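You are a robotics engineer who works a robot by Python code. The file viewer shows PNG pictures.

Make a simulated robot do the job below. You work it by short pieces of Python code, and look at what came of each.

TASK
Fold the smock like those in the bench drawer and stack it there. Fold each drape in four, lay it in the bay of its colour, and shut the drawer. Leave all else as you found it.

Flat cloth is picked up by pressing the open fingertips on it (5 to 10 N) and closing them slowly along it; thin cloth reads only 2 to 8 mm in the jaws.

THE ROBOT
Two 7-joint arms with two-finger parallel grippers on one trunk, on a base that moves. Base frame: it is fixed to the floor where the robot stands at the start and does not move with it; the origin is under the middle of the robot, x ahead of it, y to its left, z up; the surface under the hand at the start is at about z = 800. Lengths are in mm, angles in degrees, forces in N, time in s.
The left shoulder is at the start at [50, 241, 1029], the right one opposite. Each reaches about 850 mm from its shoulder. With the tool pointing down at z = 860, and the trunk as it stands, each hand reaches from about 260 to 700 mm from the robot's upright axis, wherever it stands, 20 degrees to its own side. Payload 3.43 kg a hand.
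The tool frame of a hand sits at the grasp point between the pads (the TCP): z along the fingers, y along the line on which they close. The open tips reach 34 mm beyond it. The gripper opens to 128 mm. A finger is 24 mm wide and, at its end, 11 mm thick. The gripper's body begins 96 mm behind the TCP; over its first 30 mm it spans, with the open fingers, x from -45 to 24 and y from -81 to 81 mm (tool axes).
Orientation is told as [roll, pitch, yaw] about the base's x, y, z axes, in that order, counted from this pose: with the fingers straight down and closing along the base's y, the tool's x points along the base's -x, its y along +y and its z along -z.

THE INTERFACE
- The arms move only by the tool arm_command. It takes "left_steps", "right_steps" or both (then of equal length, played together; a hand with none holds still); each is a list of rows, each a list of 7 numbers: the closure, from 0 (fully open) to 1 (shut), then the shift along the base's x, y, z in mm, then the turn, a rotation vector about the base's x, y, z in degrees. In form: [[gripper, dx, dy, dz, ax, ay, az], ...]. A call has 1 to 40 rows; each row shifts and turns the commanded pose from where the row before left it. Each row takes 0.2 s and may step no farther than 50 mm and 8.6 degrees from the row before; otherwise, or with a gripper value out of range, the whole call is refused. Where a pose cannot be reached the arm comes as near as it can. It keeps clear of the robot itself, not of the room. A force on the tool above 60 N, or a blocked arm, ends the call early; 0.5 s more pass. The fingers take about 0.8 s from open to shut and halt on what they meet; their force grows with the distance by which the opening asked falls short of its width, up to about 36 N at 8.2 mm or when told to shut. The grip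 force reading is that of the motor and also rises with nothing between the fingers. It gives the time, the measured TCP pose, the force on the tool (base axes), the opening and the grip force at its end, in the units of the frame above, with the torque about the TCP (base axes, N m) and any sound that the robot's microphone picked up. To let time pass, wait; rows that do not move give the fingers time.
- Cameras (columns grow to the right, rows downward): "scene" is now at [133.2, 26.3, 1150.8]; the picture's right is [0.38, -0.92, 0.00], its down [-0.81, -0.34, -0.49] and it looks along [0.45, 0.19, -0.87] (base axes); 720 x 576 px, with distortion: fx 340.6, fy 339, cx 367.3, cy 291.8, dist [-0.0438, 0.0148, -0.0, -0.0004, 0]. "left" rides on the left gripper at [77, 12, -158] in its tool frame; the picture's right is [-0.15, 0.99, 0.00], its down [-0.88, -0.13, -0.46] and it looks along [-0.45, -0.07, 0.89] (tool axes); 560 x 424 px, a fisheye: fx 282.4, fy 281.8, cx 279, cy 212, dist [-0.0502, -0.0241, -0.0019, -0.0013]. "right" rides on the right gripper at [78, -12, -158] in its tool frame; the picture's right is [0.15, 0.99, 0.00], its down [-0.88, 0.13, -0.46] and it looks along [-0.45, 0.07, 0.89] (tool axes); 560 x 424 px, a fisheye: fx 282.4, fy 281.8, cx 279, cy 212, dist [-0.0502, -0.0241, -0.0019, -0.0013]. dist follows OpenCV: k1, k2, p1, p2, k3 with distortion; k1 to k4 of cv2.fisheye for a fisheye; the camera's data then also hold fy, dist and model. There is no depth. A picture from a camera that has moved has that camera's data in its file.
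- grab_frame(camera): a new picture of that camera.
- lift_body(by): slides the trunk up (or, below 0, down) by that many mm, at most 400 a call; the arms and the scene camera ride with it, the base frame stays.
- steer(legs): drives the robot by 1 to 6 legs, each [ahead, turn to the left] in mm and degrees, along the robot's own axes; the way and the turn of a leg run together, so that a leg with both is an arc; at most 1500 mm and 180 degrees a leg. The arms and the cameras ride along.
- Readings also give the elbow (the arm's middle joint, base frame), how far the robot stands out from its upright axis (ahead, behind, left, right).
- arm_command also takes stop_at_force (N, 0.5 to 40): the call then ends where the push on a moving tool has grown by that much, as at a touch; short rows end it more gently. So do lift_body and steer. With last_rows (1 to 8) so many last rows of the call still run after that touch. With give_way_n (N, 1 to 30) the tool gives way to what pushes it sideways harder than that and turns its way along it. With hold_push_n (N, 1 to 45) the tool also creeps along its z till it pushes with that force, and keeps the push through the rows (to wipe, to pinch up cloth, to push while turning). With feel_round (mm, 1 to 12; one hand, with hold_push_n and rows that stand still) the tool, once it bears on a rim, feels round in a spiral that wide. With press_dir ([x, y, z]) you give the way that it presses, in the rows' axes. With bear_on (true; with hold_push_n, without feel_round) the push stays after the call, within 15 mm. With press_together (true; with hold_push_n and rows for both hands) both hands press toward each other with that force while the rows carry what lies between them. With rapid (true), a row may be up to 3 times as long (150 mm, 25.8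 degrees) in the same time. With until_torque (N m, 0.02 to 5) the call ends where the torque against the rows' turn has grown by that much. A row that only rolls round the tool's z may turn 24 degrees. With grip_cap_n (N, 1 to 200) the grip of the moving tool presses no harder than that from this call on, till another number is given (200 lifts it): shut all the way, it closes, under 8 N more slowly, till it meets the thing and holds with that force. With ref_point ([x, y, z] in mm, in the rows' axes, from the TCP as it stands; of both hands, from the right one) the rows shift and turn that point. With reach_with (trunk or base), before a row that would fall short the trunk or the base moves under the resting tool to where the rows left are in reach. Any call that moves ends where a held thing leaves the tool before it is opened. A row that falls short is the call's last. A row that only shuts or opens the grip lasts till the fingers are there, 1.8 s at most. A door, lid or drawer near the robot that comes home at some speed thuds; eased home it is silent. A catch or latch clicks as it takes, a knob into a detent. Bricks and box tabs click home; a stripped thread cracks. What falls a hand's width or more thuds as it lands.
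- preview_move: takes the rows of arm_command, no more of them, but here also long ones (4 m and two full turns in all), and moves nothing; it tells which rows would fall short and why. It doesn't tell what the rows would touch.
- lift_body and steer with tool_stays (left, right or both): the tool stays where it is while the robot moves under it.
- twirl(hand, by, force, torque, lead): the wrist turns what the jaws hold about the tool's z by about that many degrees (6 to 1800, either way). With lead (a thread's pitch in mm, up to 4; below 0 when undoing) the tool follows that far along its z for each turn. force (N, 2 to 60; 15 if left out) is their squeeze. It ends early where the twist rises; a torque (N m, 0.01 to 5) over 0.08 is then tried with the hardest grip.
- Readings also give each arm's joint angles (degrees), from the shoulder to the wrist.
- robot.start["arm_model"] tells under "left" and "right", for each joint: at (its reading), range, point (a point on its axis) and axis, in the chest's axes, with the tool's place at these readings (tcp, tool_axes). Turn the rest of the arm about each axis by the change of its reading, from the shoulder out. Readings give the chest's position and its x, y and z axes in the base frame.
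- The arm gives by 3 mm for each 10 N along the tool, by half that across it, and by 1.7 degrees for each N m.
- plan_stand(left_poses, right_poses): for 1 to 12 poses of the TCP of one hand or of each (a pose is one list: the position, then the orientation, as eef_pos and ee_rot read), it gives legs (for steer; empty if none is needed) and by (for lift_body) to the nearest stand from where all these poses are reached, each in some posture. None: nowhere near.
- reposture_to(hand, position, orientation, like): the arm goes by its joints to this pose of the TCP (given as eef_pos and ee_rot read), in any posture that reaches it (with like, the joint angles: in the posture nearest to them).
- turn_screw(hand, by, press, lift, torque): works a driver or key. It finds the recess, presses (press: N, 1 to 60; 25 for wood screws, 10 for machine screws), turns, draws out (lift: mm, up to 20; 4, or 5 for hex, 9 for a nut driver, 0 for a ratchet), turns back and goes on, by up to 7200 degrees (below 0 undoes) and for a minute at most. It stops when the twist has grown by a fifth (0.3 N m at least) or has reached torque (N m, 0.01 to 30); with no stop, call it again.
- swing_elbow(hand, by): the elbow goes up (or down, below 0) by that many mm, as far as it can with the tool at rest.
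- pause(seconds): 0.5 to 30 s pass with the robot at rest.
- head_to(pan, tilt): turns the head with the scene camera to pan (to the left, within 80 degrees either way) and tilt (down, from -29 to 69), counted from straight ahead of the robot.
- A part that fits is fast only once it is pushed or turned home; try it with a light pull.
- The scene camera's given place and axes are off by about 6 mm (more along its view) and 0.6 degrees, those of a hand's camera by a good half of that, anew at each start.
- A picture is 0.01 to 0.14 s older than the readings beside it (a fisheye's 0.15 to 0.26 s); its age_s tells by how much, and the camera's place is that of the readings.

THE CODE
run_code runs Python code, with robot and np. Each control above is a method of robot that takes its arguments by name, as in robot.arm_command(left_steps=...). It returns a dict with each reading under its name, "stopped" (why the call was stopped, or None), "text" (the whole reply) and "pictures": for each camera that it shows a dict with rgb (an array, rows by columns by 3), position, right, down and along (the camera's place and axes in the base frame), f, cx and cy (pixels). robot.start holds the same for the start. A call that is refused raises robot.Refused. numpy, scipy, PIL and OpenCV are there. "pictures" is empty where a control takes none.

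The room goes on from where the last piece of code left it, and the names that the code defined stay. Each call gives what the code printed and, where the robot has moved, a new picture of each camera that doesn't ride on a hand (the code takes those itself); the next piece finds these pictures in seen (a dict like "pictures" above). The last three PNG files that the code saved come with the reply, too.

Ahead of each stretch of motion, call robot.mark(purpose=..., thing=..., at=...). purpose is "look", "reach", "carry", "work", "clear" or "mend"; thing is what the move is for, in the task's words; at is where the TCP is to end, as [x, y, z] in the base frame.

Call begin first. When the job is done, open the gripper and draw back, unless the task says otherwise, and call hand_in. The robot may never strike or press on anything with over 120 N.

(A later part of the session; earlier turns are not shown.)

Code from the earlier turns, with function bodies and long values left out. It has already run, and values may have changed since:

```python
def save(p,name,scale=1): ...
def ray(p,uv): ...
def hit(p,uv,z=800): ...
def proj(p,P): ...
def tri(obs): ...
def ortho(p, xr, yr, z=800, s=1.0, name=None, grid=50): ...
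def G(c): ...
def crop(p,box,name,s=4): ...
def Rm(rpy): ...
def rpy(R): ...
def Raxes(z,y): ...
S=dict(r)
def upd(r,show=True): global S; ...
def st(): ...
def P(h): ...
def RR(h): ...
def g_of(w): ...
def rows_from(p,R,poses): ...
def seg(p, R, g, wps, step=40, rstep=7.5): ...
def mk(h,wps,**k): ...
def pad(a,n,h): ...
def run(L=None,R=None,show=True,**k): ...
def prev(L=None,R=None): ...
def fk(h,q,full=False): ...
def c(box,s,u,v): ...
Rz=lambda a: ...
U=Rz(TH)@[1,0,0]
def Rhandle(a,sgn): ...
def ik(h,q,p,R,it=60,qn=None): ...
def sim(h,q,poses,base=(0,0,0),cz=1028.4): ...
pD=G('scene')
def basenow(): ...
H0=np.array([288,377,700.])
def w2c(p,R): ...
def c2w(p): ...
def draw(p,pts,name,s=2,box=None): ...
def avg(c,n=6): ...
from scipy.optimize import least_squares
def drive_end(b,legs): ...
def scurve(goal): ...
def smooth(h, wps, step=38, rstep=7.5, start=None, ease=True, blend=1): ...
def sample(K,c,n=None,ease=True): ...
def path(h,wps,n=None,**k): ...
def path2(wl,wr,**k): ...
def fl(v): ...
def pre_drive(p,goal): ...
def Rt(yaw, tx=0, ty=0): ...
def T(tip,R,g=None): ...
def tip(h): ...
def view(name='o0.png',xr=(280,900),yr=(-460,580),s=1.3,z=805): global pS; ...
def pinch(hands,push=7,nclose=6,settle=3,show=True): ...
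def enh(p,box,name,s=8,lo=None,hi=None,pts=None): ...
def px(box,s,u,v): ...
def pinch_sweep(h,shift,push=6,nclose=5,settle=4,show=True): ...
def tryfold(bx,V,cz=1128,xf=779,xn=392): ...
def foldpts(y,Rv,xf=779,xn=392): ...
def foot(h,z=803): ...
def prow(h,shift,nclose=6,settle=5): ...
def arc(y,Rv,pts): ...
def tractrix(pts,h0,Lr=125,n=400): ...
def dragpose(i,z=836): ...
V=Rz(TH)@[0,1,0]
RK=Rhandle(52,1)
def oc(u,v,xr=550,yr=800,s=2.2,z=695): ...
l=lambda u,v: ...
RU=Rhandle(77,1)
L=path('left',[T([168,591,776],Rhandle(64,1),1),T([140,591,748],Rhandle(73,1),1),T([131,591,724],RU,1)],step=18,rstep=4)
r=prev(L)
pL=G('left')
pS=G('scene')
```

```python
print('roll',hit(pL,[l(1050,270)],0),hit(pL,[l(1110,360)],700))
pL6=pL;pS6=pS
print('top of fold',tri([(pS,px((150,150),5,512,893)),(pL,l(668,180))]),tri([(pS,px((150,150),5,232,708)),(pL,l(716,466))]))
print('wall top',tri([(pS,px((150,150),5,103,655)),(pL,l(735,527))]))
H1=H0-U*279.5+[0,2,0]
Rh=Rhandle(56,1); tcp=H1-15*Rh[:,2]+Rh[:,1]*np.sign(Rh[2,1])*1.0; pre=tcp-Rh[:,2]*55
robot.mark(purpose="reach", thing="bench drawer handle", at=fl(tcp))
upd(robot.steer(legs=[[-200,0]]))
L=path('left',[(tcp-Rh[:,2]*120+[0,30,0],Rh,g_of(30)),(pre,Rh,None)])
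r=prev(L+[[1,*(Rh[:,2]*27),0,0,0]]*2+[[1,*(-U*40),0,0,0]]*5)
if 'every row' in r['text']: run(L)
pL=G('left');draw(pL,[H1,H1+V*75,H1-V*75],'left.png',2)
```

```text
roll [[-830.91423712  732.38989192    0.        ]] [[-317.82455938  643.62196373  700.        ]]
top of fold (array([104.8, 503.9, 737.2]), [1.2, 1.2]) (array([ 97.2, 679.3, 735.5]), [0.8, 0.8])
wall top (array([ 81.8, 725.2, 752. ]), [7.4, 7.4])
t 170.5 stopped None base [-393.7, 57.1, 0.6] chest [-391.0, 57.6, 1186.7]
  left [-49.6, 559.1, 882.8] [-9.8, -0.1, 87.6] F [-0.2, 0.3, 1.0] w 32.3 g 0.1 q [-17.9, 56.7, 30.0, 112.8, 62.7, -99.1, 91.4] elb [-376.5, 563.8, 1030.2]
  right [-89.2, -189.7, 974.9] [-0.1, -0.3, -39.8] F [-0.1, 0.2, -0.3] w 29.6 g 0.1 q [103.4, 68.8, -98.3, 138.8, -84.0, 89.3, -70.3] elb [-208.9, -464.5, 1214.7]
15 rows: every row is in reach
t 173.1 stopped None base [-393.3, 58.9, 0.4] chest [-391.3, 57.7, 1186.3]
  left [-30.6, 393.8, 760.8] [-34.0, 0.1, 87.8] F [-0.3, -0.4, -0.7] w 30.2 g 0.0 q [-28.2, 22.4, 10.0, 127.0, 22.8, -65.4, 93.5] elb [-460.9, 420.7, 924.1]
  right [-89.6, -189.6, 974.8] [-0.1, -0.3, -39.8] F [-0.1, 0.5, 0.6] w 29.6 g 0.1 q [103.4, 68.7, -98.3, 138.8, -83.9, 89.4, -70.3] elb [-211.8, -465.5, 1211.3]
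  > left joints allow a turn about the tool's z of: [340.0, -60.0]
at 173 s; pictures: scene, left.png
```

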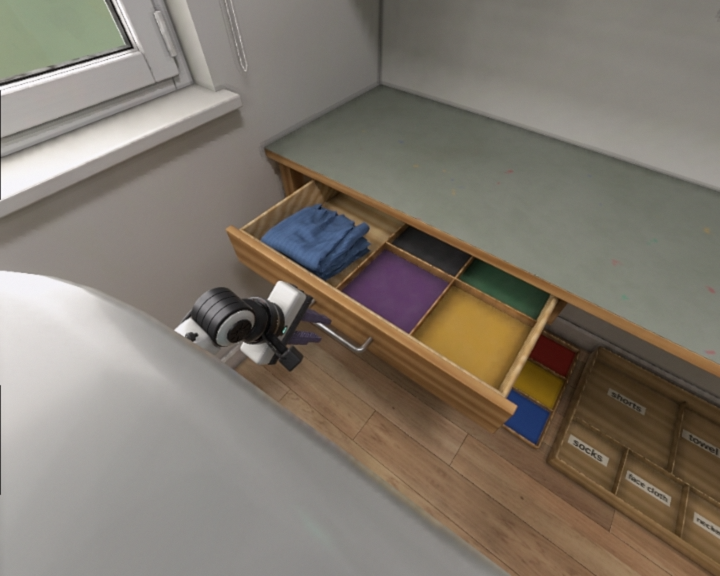

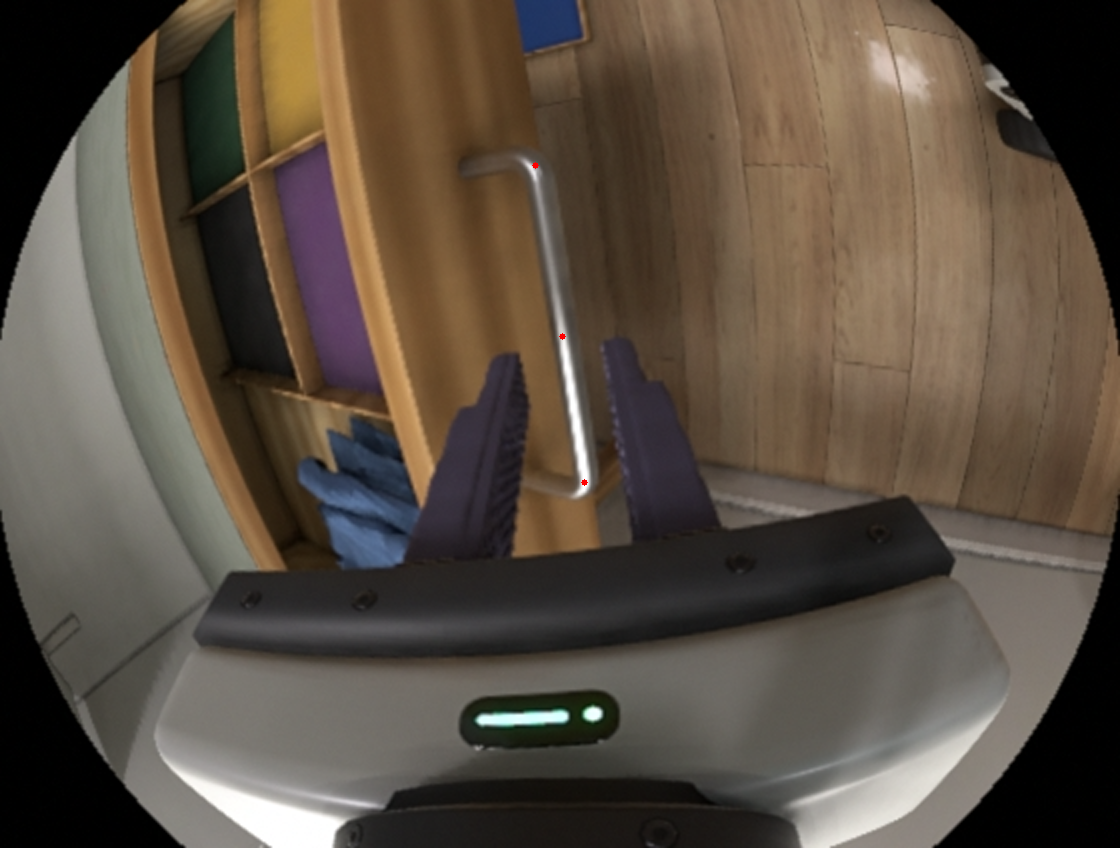

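```python
run(path('left',[(tcp,None,None)],step=25)+[[1,0,0,0,0,0,0]])
robot.mark(purpose="work", thing="bench drawer", at=fl(tcp-U*190))
pstart=P('left')
run([[1,*(-U*20),0,0,0]]*10,stop_at_force=12)
print((pstart-P('left'))@U)
view(xr=(-200,420),yr=(-50,800),s=1.6,z=681)
```

```text
t 175.4 stopped None base [-393.3, 58.9, 0.4] chest [-391.3, 57.5, 1186.3]
  left [3.4, 389.2, 712.2] [-34.0, 0.2, 87.7] F [0.4, -0.8, 1.5] w 11.6 g 35.7 q [-21.0, 19.9, 5.0, 114.3, 19.8, -59.4, 91.3] elb [-429.0, 405.1, 905.7]
  right [-89.6, -189.8, 974.8] [-0.1, -0.3, -39.8] F [-0.5, 0.3, -0.1] w 29.6 g 0.1 q [103.4, 68.7, -98.3, 138.8, -83.9, 89.4, -70.3] elb [-209.1, -464.3, 1214.3]
  > left joints allow a turn about the tool's z of: [360.0, -60.0]
t 183.7 stopped None base [-393.3, 58.9, 0.3] chest [-390.9, 57.2, 1186.9]
  left [-193.7, 397.2, 711.9] [-34.3, 0.4, 87.6] F [8.1, -6.9, 0.9] w 11.6 g 36.0 q [-63.5, 17.3, 14.6, 128.7, 26.1, -33.2, 85.1] elb [-598.3, 394.1, 1038.2]
  right [-89.3, -190.0, 974.5] [-0.1, -0.3, -39.8] F [0.1, 0.4, 0.5] w 29.6 g 0.0 q [103.3, 68.7, -98.3, 138.8, -84.0, 89.3, -70.3] elb [-209.1, -464.3, 1214.3]
  > left joints allow a turn about the tool's z of: [280.0, -100.0]
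197.26182329723358
at 184 s; pictures: scene, o0.png
```

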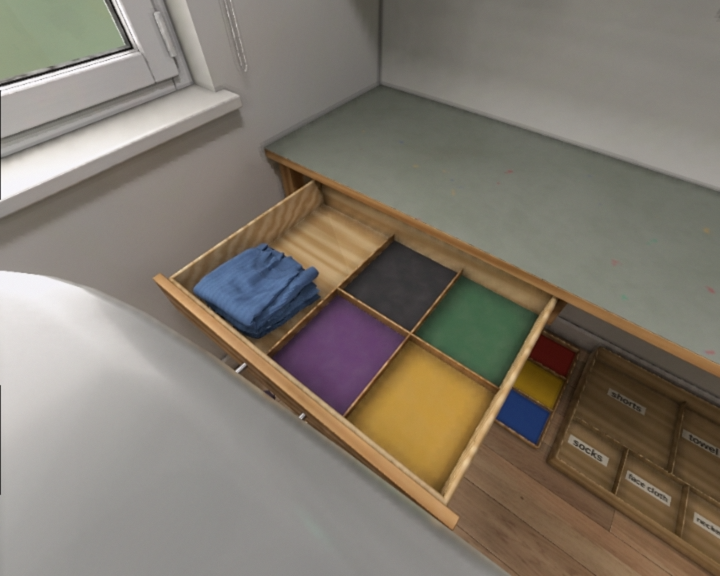

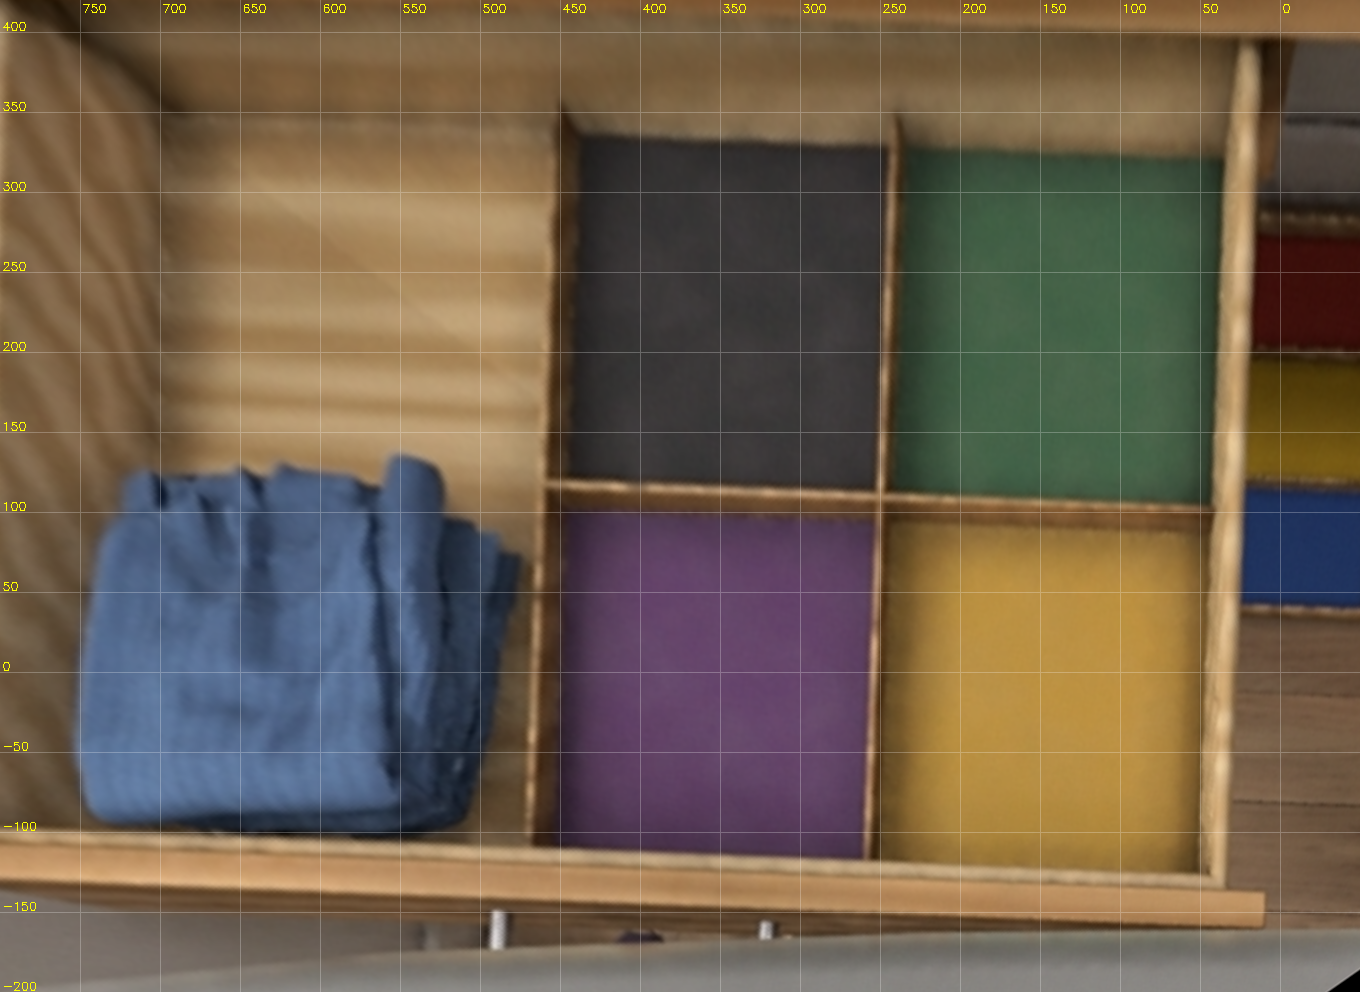

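```python
pBays=pS
TCP_OPEN=P('left');H2=H1-U*197.3
robot.mark(purpose="clear", thing="bench drawer handle", at=[-60,470,960])
run([[g_of(32),1,0,0,0,0,0]],show=False)
L=path('left',[(P('left')-Rh[:,2]*42,None,None),([-215,490,768],None,g_of(36)),([-190,545,840],Rhandle(66,1),None),([-50,440,950],Rt(40),None)])
r=prev(L)
if 'every row' in r['text']:
    run(L)
    robot.mark(purpose="reach", thing="drapes", at=[440,-450,975])
    upd(robot.steer(legs=[[-100,-30]]))
    upd(robot.head_to(pan=-80,tilt=28),False)
    pS=G('scene');save(pS,'c.png',1.5)
```

```text
16 rows: every row is in reach
t 189.0 stopped None base [-393.3, 58.9, 0.4] chest [-391.4, 57.7, 1186.9]
  left [-49.9, 435.7, 950.2] [0.2, 0.0, 40.0] F [-0.2, 0.6, 0.0] w 35.7 g 0.0 q [-29.2, 101.4, 23.8, 123.8, 95.0, -79.8, 78.1] elb [-293.0, 602.0, 1238.6]
  right [-89.6, -189.6, 974.8] [-0.1, -0.3, -39.8] F [0.7, -0.1, 0.3] w 29.6 g 0.0 q [103.3, 68.7, -98.3, 138.8, -84.0, 89.3, -70.3] elb [-209.1, -464.3, 1214.3]
  > left joints allow a turn about the tool's z of: [250.0, -110.0]
t 190.9 stopped None base [-482.9, 80.1, -28.9] chest [-485.5, 82.0, 1186.8]
  left [-3.2, 245.7, 949.6] [0.3, 0.0, 10.8] F [0.0, 1.1, -0.3] w 35.7 g 0.1 q [-29.1, 101.3, 23.8, 123.8, 95.0, -80.0, 78.1] elb [-137.3, 511.4, 1237.1]
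  right [-339.9, -281.8, 975.7] [-0.1, -0.4, -68.9] F [0.7, -0.1, -0.1] w 29.6 g 0.1 q [103.3, 68.7, -98.2, 138.8, -84.0, 89.3, -70.2] elb [-581.5, -463.3, 1214.9]
at 193 s; pictures: scene, c.png
```

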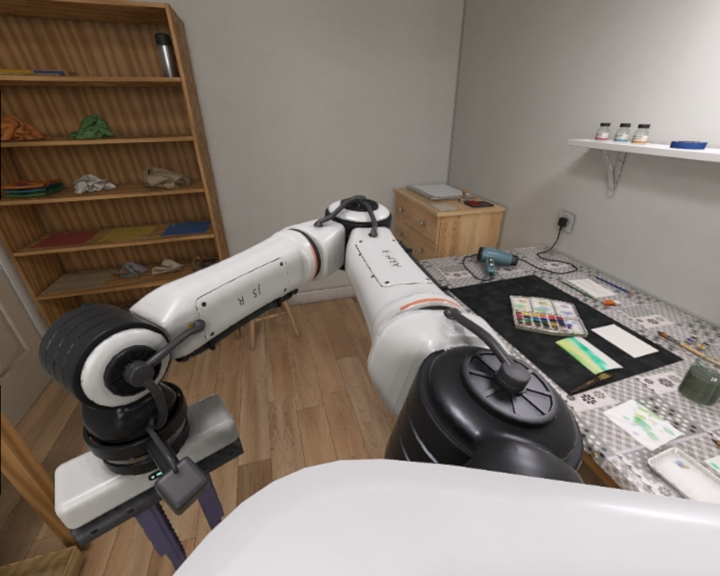

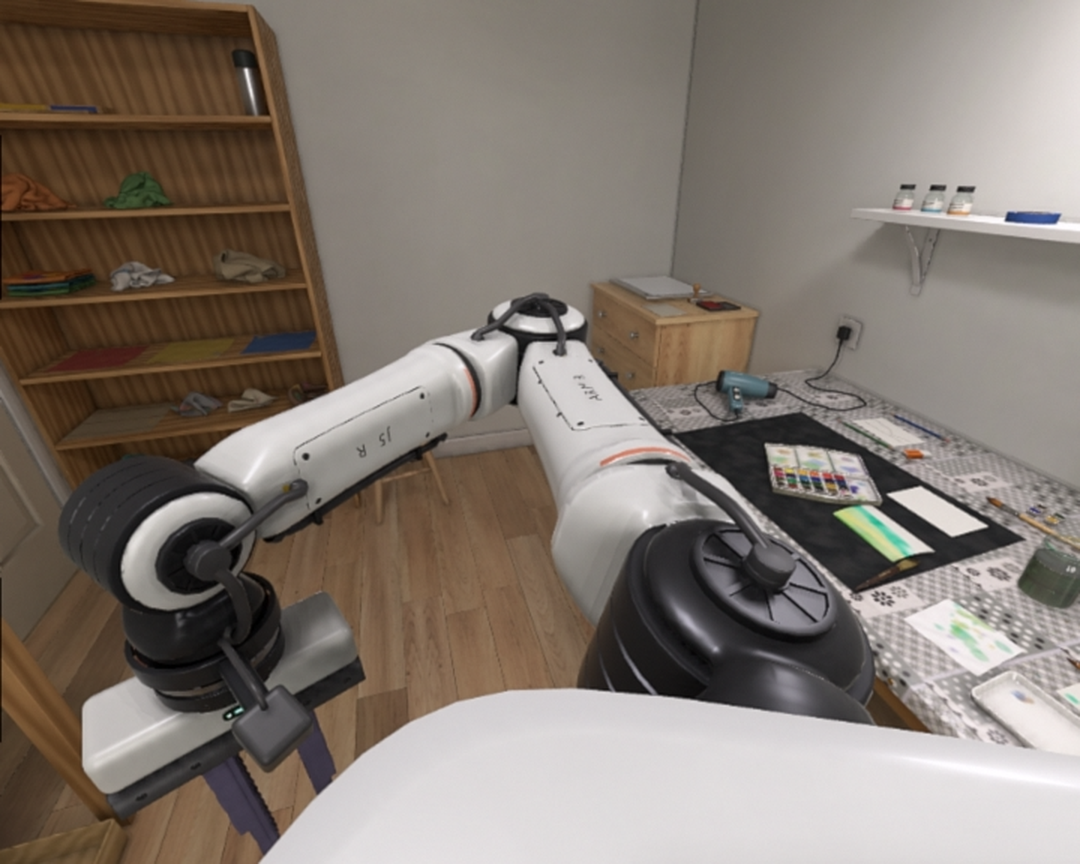

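```python
print(hit(pS,[(585,450),(620,488),(420,260)],760).round())
b=S['robot x, y, heading']
def legsfor(v): return [[30,-38],[v[0],0],[270,v[1]],[v[2],0]]
sol=least_squares(lambda v:(drive_end(b,legsfor(v))-[40,-265,-2.2])*[1,1,10],[200,65,300]).x
legs=[fl(x) for x in legsfor(sol)];print(legs)
md=1e9;bb=np.array(b)
for s,t in legs:
    for f in np.linspace(0.02,1,30):
        e=drive_end(bb,[(s*f,t*f)]);md=min(md,np.hypot(e[0]+165,e[1]-17))
    bb=drive_end(bb,[(s,t)]);print(bb.round())
print('min dist to corner',md)
upd(robot.steer(legs=legs))
upd(robot.head_to(pan=-28,tilt=52),False)
view(xr=(250,900),yr=(-1050,100),s=1.2,z=810)
```

```text
[[-1012.  -319.   760.]
 [-1005.  -238.   760.]
 [-1140. -1318.   760.]]
[[30.0, -38.0], [184.4545807438434, 0.0], [270.0, 64.7], [220.49592178324082, 0.0]]
[-463.   58.  -67.]
[-391. -111.  -67.]
[-180. -257.   -2.]
[  40. -265.   -2.]
min dist to corner 258.34760913833384
t 205.2 stopped stopped in leg 4: the robot was blocked (the scanner: something stands in the base's way); the commanded pose is now the measured one base [33.2, -249.6, -0.4] chest [29.4, -253.8, 1187.5]
  left [374.3, 121.3, 950.6] [0.3, 0.0, 39.4] F [-0.4, -0.2, -0.2] w 35.7 g 0.0 q [-29.0, 101.3, 23.7, 123.8, 95.0, -79.9, 78.1] elb [129.7, 290.2, 1237.2]
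  right [330.0, -503.2, 975.6] [-0.1, -0.4, -40.4] F [-1.3, 0.3, 0.2] w 29.6 g 0.0 q [103.2, 68.7, -98.2, 138.8, -84.0, 89.4, -70.2] elb [207.6, -774.9, 1214.2]
  > stops so far: 1
  > stopped in leg 4: the robot was blocked (the scanner: something stands in the base's way); the commanded pose is now the measured one
at 207 s; pictures: scene, o0.png
```

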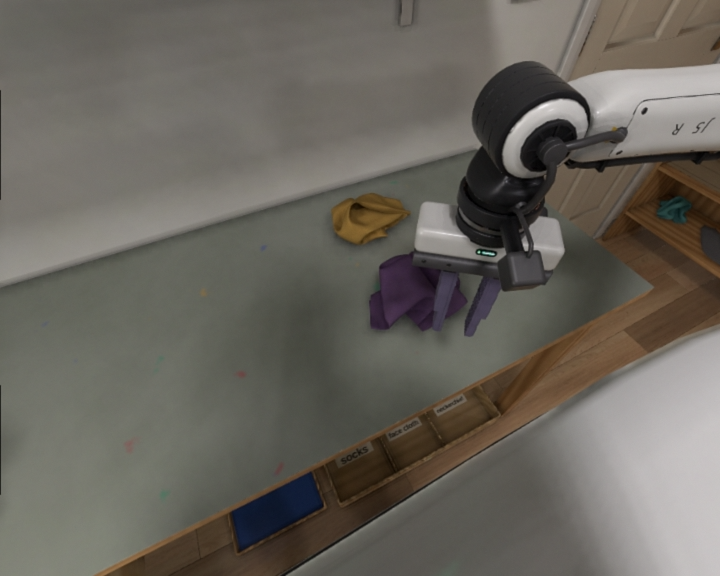

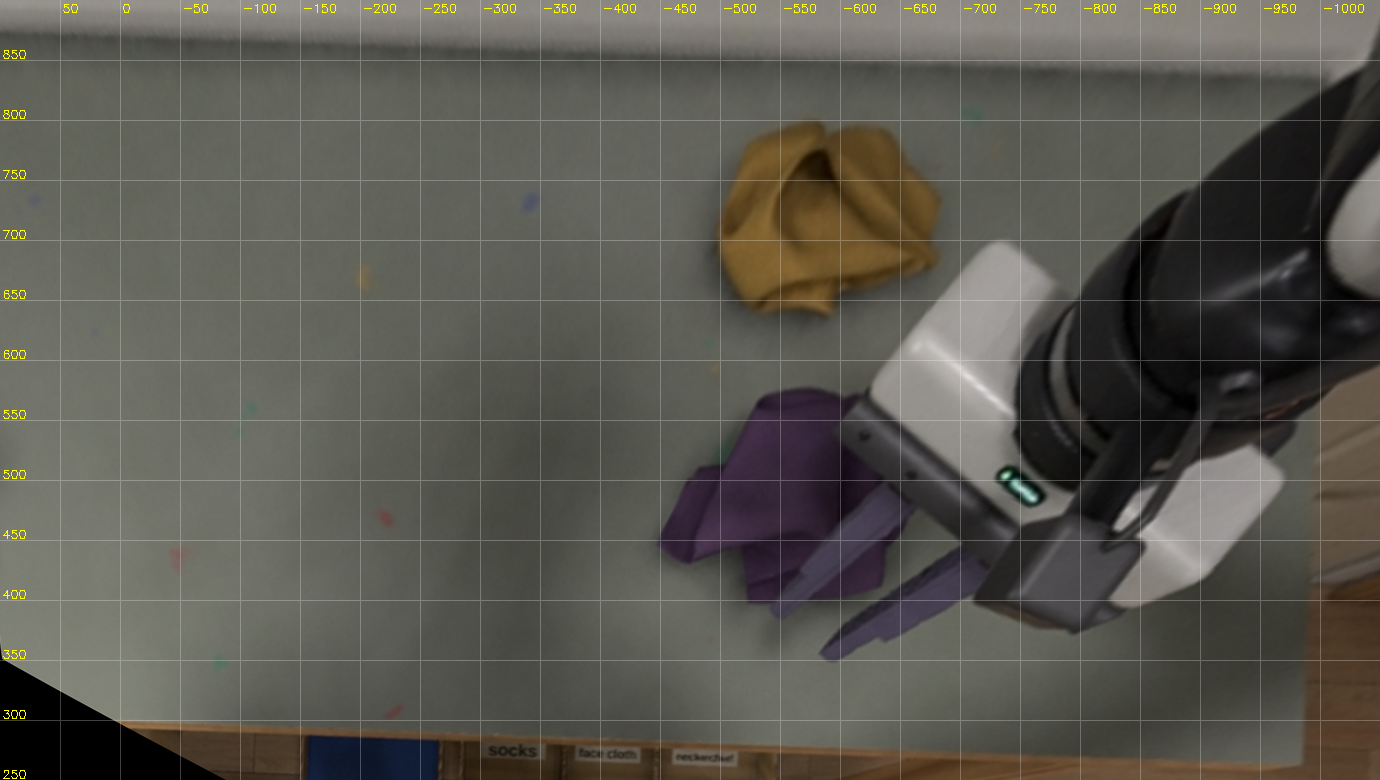

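```python
pS=avg('scene',4);pR=avg('right',4)
enh(pS,(320,180,480,345),'c0.png',7)
enh(pR,(0,0,560,330),'right.png',2)
enh(pD,(500,245,720,365),'c1.png',6)
```

```text
at 207 s; pictures: c0.png, right.png, c1.png
```

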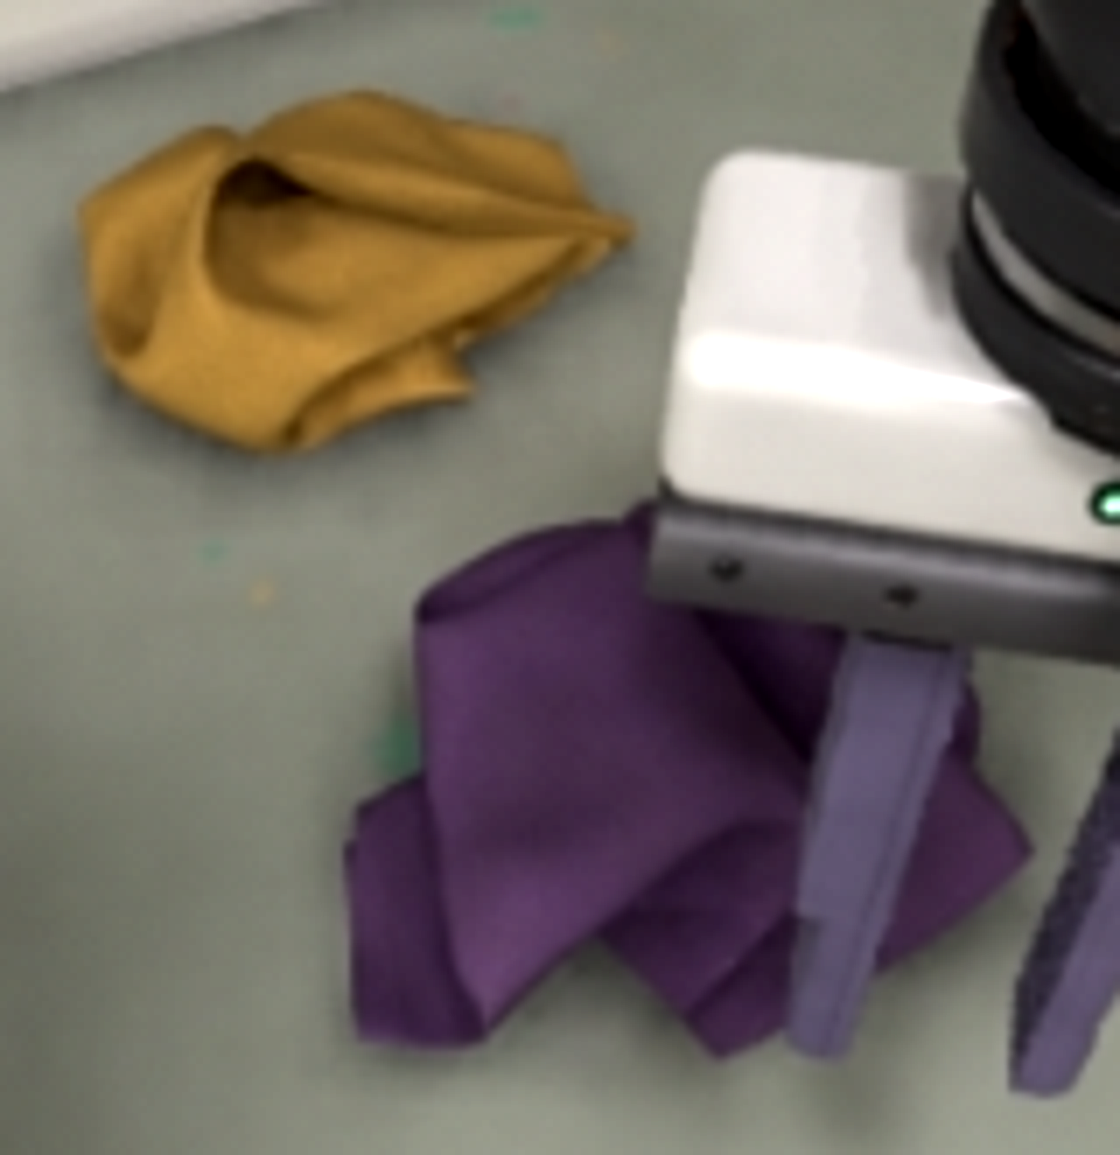

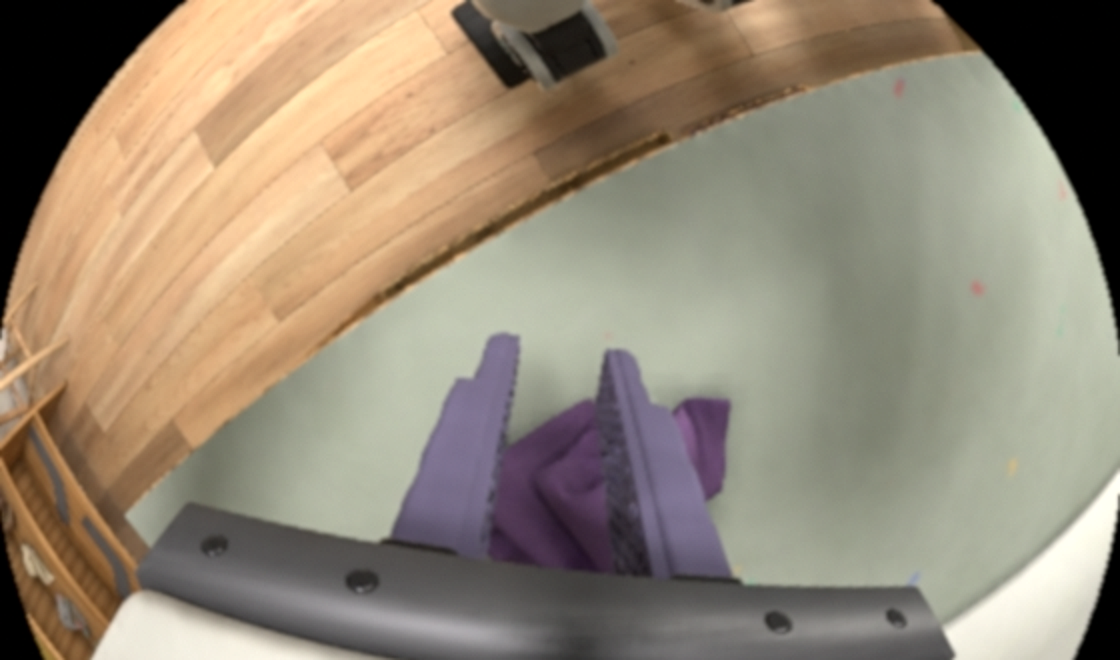

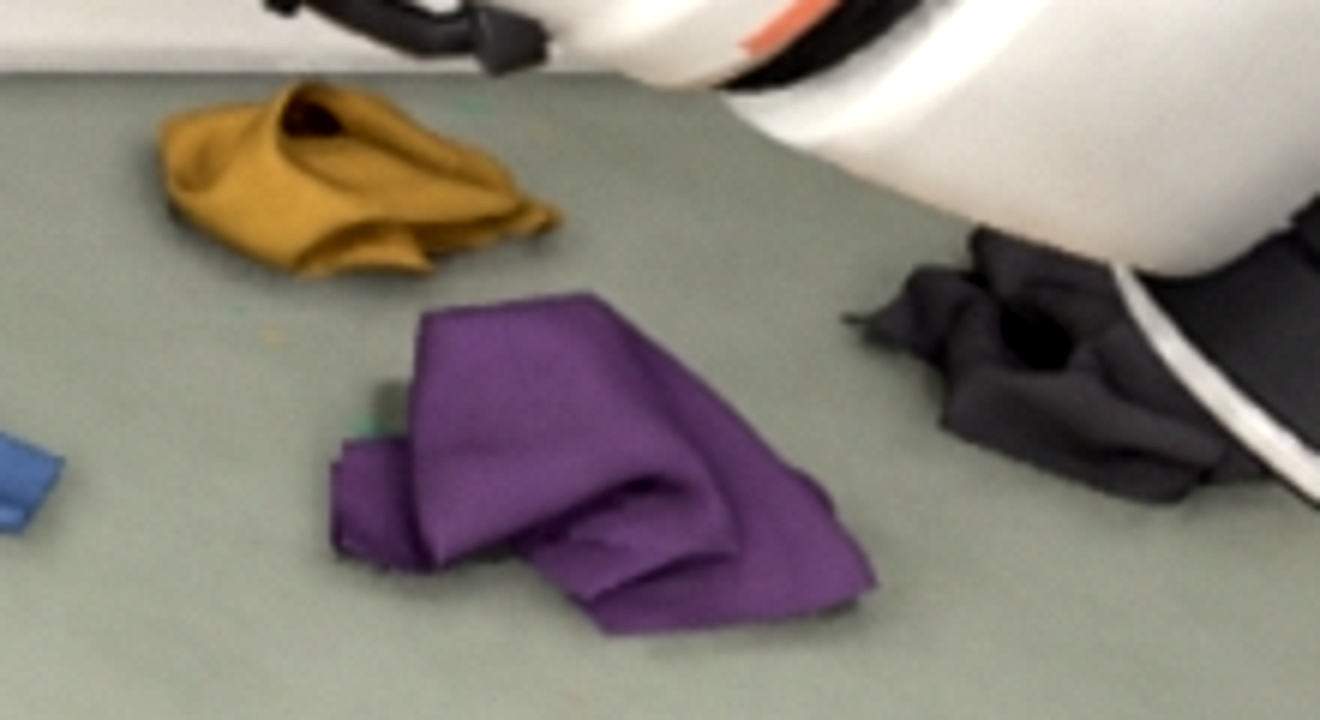

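```python
robot.mark(purpose="reach", thing="purple drape", at=[540,-610,950])
L,Rr=path2([([400,-20,945],Rt(0),None)],[([545,-640,950],Rt(-35),g_of(70))])
r=prev(L,Rr)
if 'every row' in r['text']: run(L,Rr)
pS=avg('scene',4);pR=avg('right',4)
enh(pS,(350,235,490,350),'c0.png',9,hi=130)
enh(pR,(130,0,480,280),'right.png',4,hi=150)
```

```text
9 rows: every row is in reach
t 210.2 stopped None base [33.2, -249.6, -0.4] chest [29.0, -252.7, 1184.5]
  left [400.7, -19.2, 947.1] [-0.3, 0.2, 0.0] F [0.0, -0.3, 0.0] w 35.7 g 0.1 q [-48.6, 132.5, 39.7, 124.2, 104.9, -61.8, 61.2] elb [254.7, 207.8, 1317.5]
  right [545.5, -641.2, 949.1] [-0.3, 0.3, -35.1] F [-0.2, 0.5, -0.1] w 69.8 g 0.1 q [96.6, 56.2, -99.9, 80.6, -85.6, 86.6, -121.4] elb [262.7, -741.8, 1204.2]
  > left joints allow a turn about the tool's z of: [230.0, -110.0]
  > right joints allow a turn about the tool's z of: [290.0, -50.0]
  > stops so far: 1
at 210 s; pictures: scene, c0.png, right.png
```

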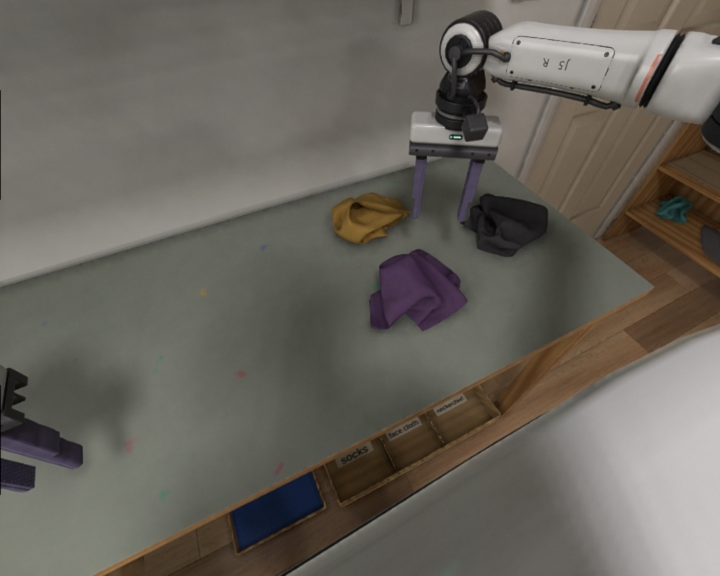

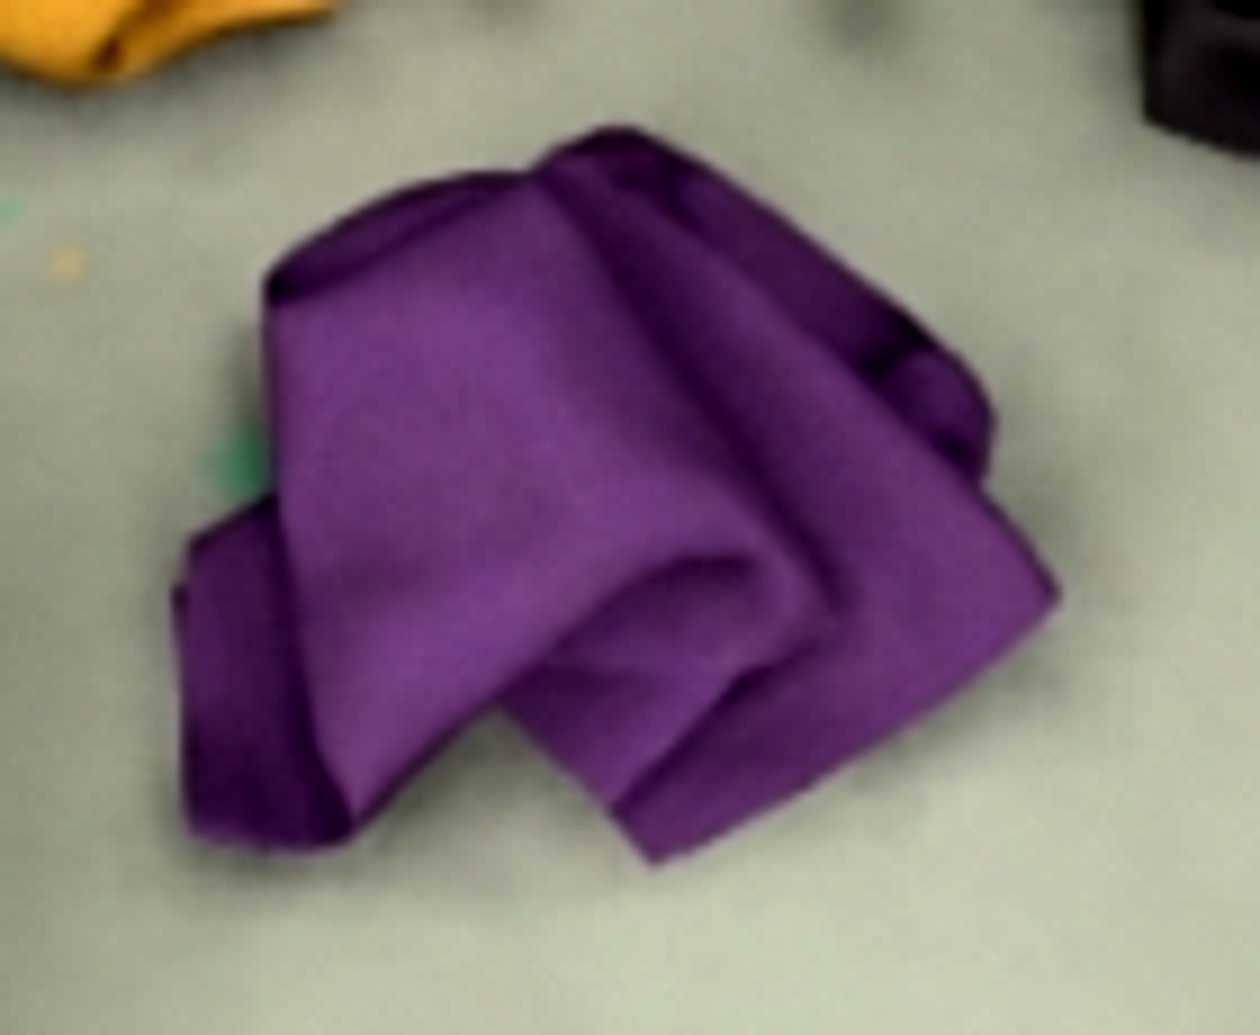

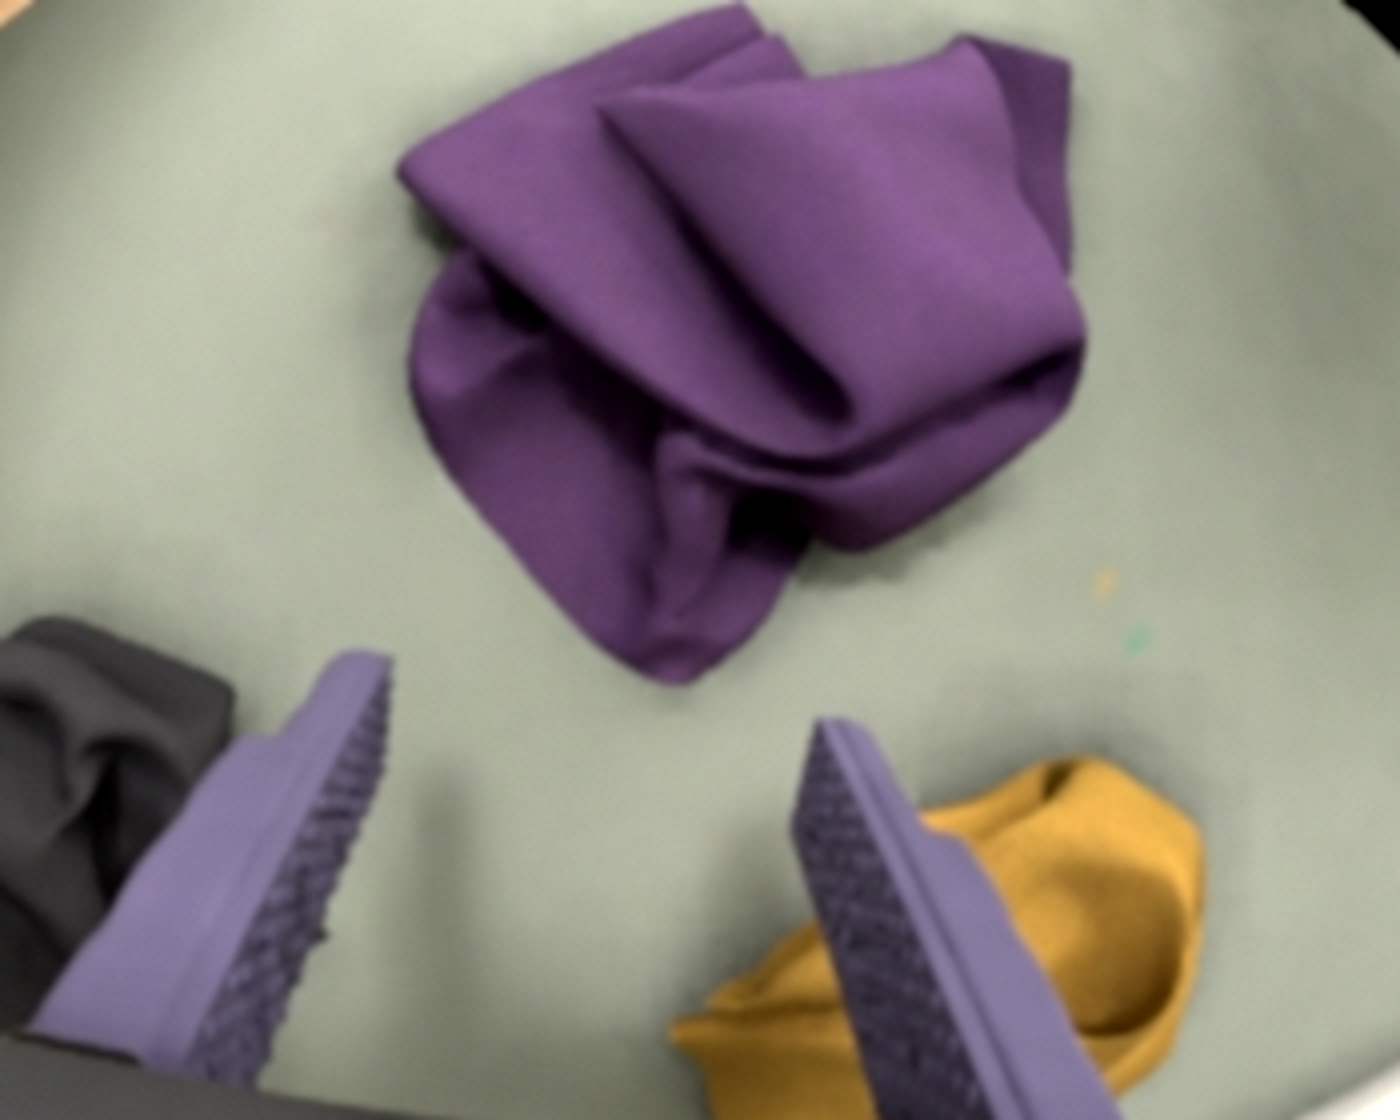

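```python
hs=lambda u,v: px((350,235),9,u,v); hr=lambda u,v: px((130,0),4,u,v)
for n,a,b in [('A',(655,865),(740,5)),('A2',(612,808),(775,38)),('B',(1060,595),(398,170)),('C',(350,835),(962,36)),('D',(190,835),(1072,64)),('top',(835,620),(598,107)),('far',(620,128),(675,685))]:
    print(n,tri([(pS,hs(*a)),(pR,hr(*b))]))
# shelf: front lower edge seen from two heights
def line_plane(p,uvs):
    d=ray(p,uvs);n=np.cross(d[0],d[1]);n/=np.linalg.norm(n);return n,n@p['position']
enh(pD,(0,60,720,170),'c0.png',2)
pT=G('scene');enh(pT,(300,0,720,100),'c1.png',3)
```

```text
A (array([ 402.1, -527.4,  800.8]), [0.1, 0.1])
A2 (array([ 416.1, -525.2,  804.4]), [0.8, 0.8])
B (array([ 410.8, -632.5,  812.9]), [0.3, 0.3])
C (array([ 432.5, -474.6,  809.5]), [0.5, 0.5])
D (array([ 448. , -446.2,  810.5]), [1.8, 1.8])
top (array([ 421.6, -580.2,  825.2]), [0.1, 0.1])
far (array([ 577.1, -634.5,  802.4]), [0.7, 0.7])
at 210 s; pictures: c0.png, c1.png
```

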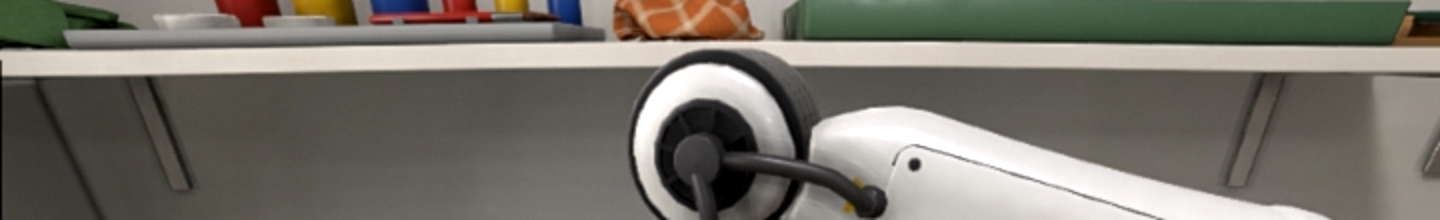

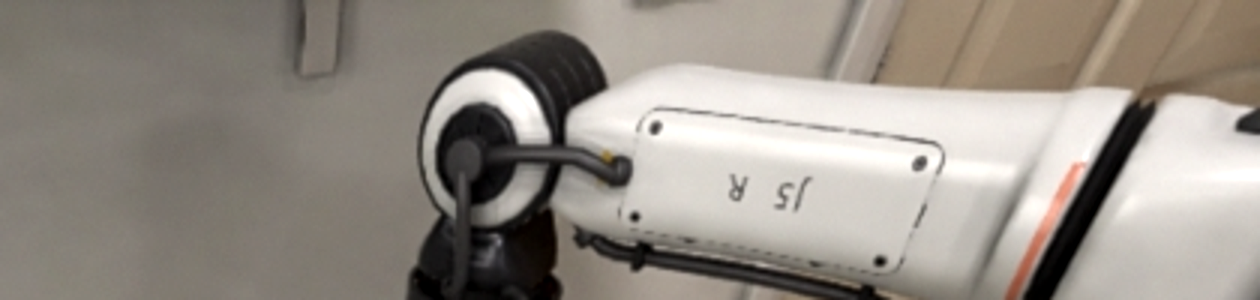

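```python
robot.mark(purpose="reach", thing="purple drape", at=[405,-535,837])
run(R=path('right',[([405,-535,885],Rt(0),g_of(36)),([405,-535,842],None,None)],step=35),show=False)
pR=G('right');enh(pR,(130,60,430,300),'r1.png',3)
pinch_sweep('right',[0,-6,0],push=7,settle=5,nclose=6)
pR=G('right');enh(pR,(130,60,430,300),'r2.png',3)
Rr=path('right',[T([405,-530,900],Rt(0,5),1),T([410,-470,1060],Rt(0,20),1),T([420,-380,1230],Rt(0,42),1)])
prev(R=Rr)
```

```text
t 215.4 stopped None base [33.2, -249.6, -0.4] chest [28.2, -251.8, 1187.0]
  left [400.4, -18.8, 947.1] [-0.3, 0.2, 0.0] F [-0.5, -0.5, -0.5] w 35.7 g 0.1 q [-48.7, 132.5, 39.6, 124.2, 104.7, -61.7, 61.3] elb [256.6, 206.9, 1319.4]
  right [403.6, -537.4, 834.2] [0.3, -0.3, 0.1] F [-2.0, 2.3, 6.2] w 0.0 g 20.2 q [85.0, 63.8, -107.2, 118.0, -102.6, 71.6, -124.0] elb [228.0, -766.1, 1167.9]
  > right joints allow a turn about the tool's z of: [300.0, -50.0]
  > stops so far: 1
14 rows: every row is in reach
at 215 s; pictures: scene, r1.png, r2.png
```

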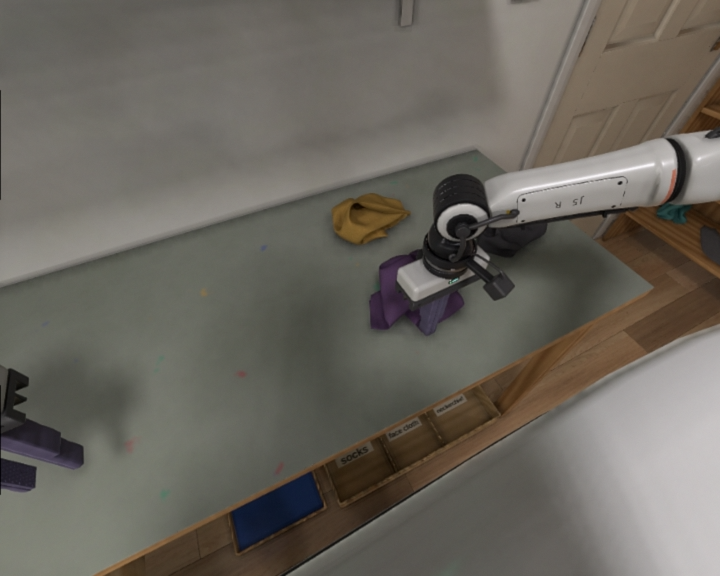

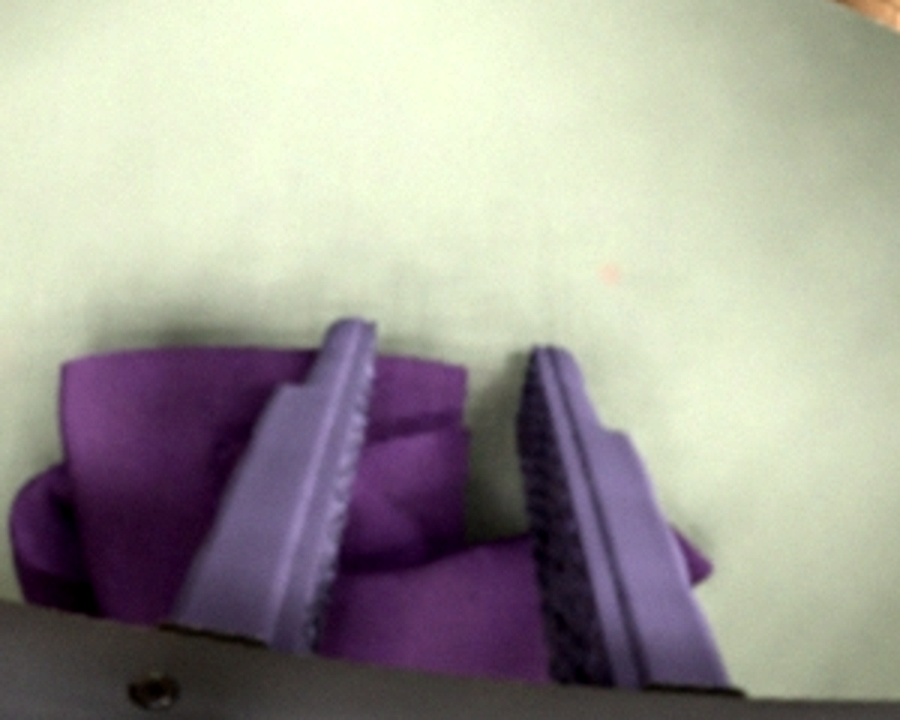

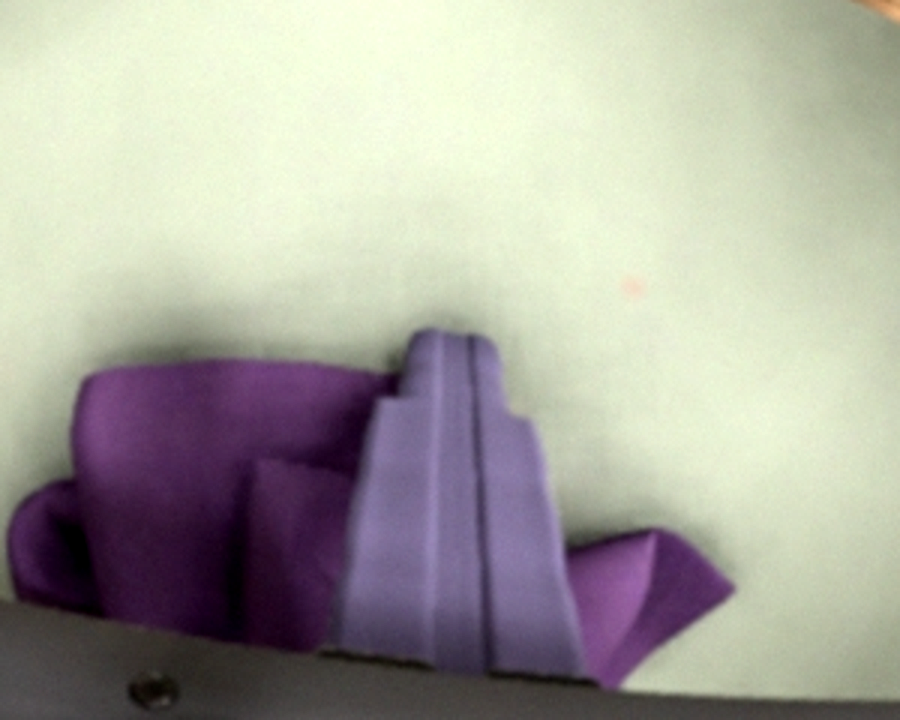

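```python
robot.mark(purpose="work", thing="purple drape, shake out", at=[400,-380,1255])
run(R=path('right',[T([405,-535,850],Rt(0,2),1)],step=25))
pR=G('right');enh(pR,(130,60,430,300),'r2.png',3)
pS=G('scene');enh(pS,(350,235,490,350),'c0.png',7)
```

```text
t 216.5 stopped None base [33.2, -249.6, -0.4] chest [28.6, -252.3, 1186.9]
  left [400.7, -19.1, 947.1] [-0.2, 0.2, 0.0] F [-0.1, -0.1, -0.1] w 35.7 g 0.0 q [-48.7, 132.5, 39.6, 124.2, 104.7, -61.7, 61.2] elb [256.6, 206.9, 1319.4]
  right [401.8, -536.8, 882.7] [-0.2, -2.0, 0.2] F [0.1, 0.7, 0.2] w 0.0 g 20.5 q [89.6, 66.6, -103.6, 122.9, -99.6, 77.5, -123.0] elb [217.9, -772.1, 1183.4]
  > right joints allow a turn about the tool's z of: [290.0, -50.0]
  > stops so far: 1
at 217 s; pictures: scene, r2.png, c0.png
```

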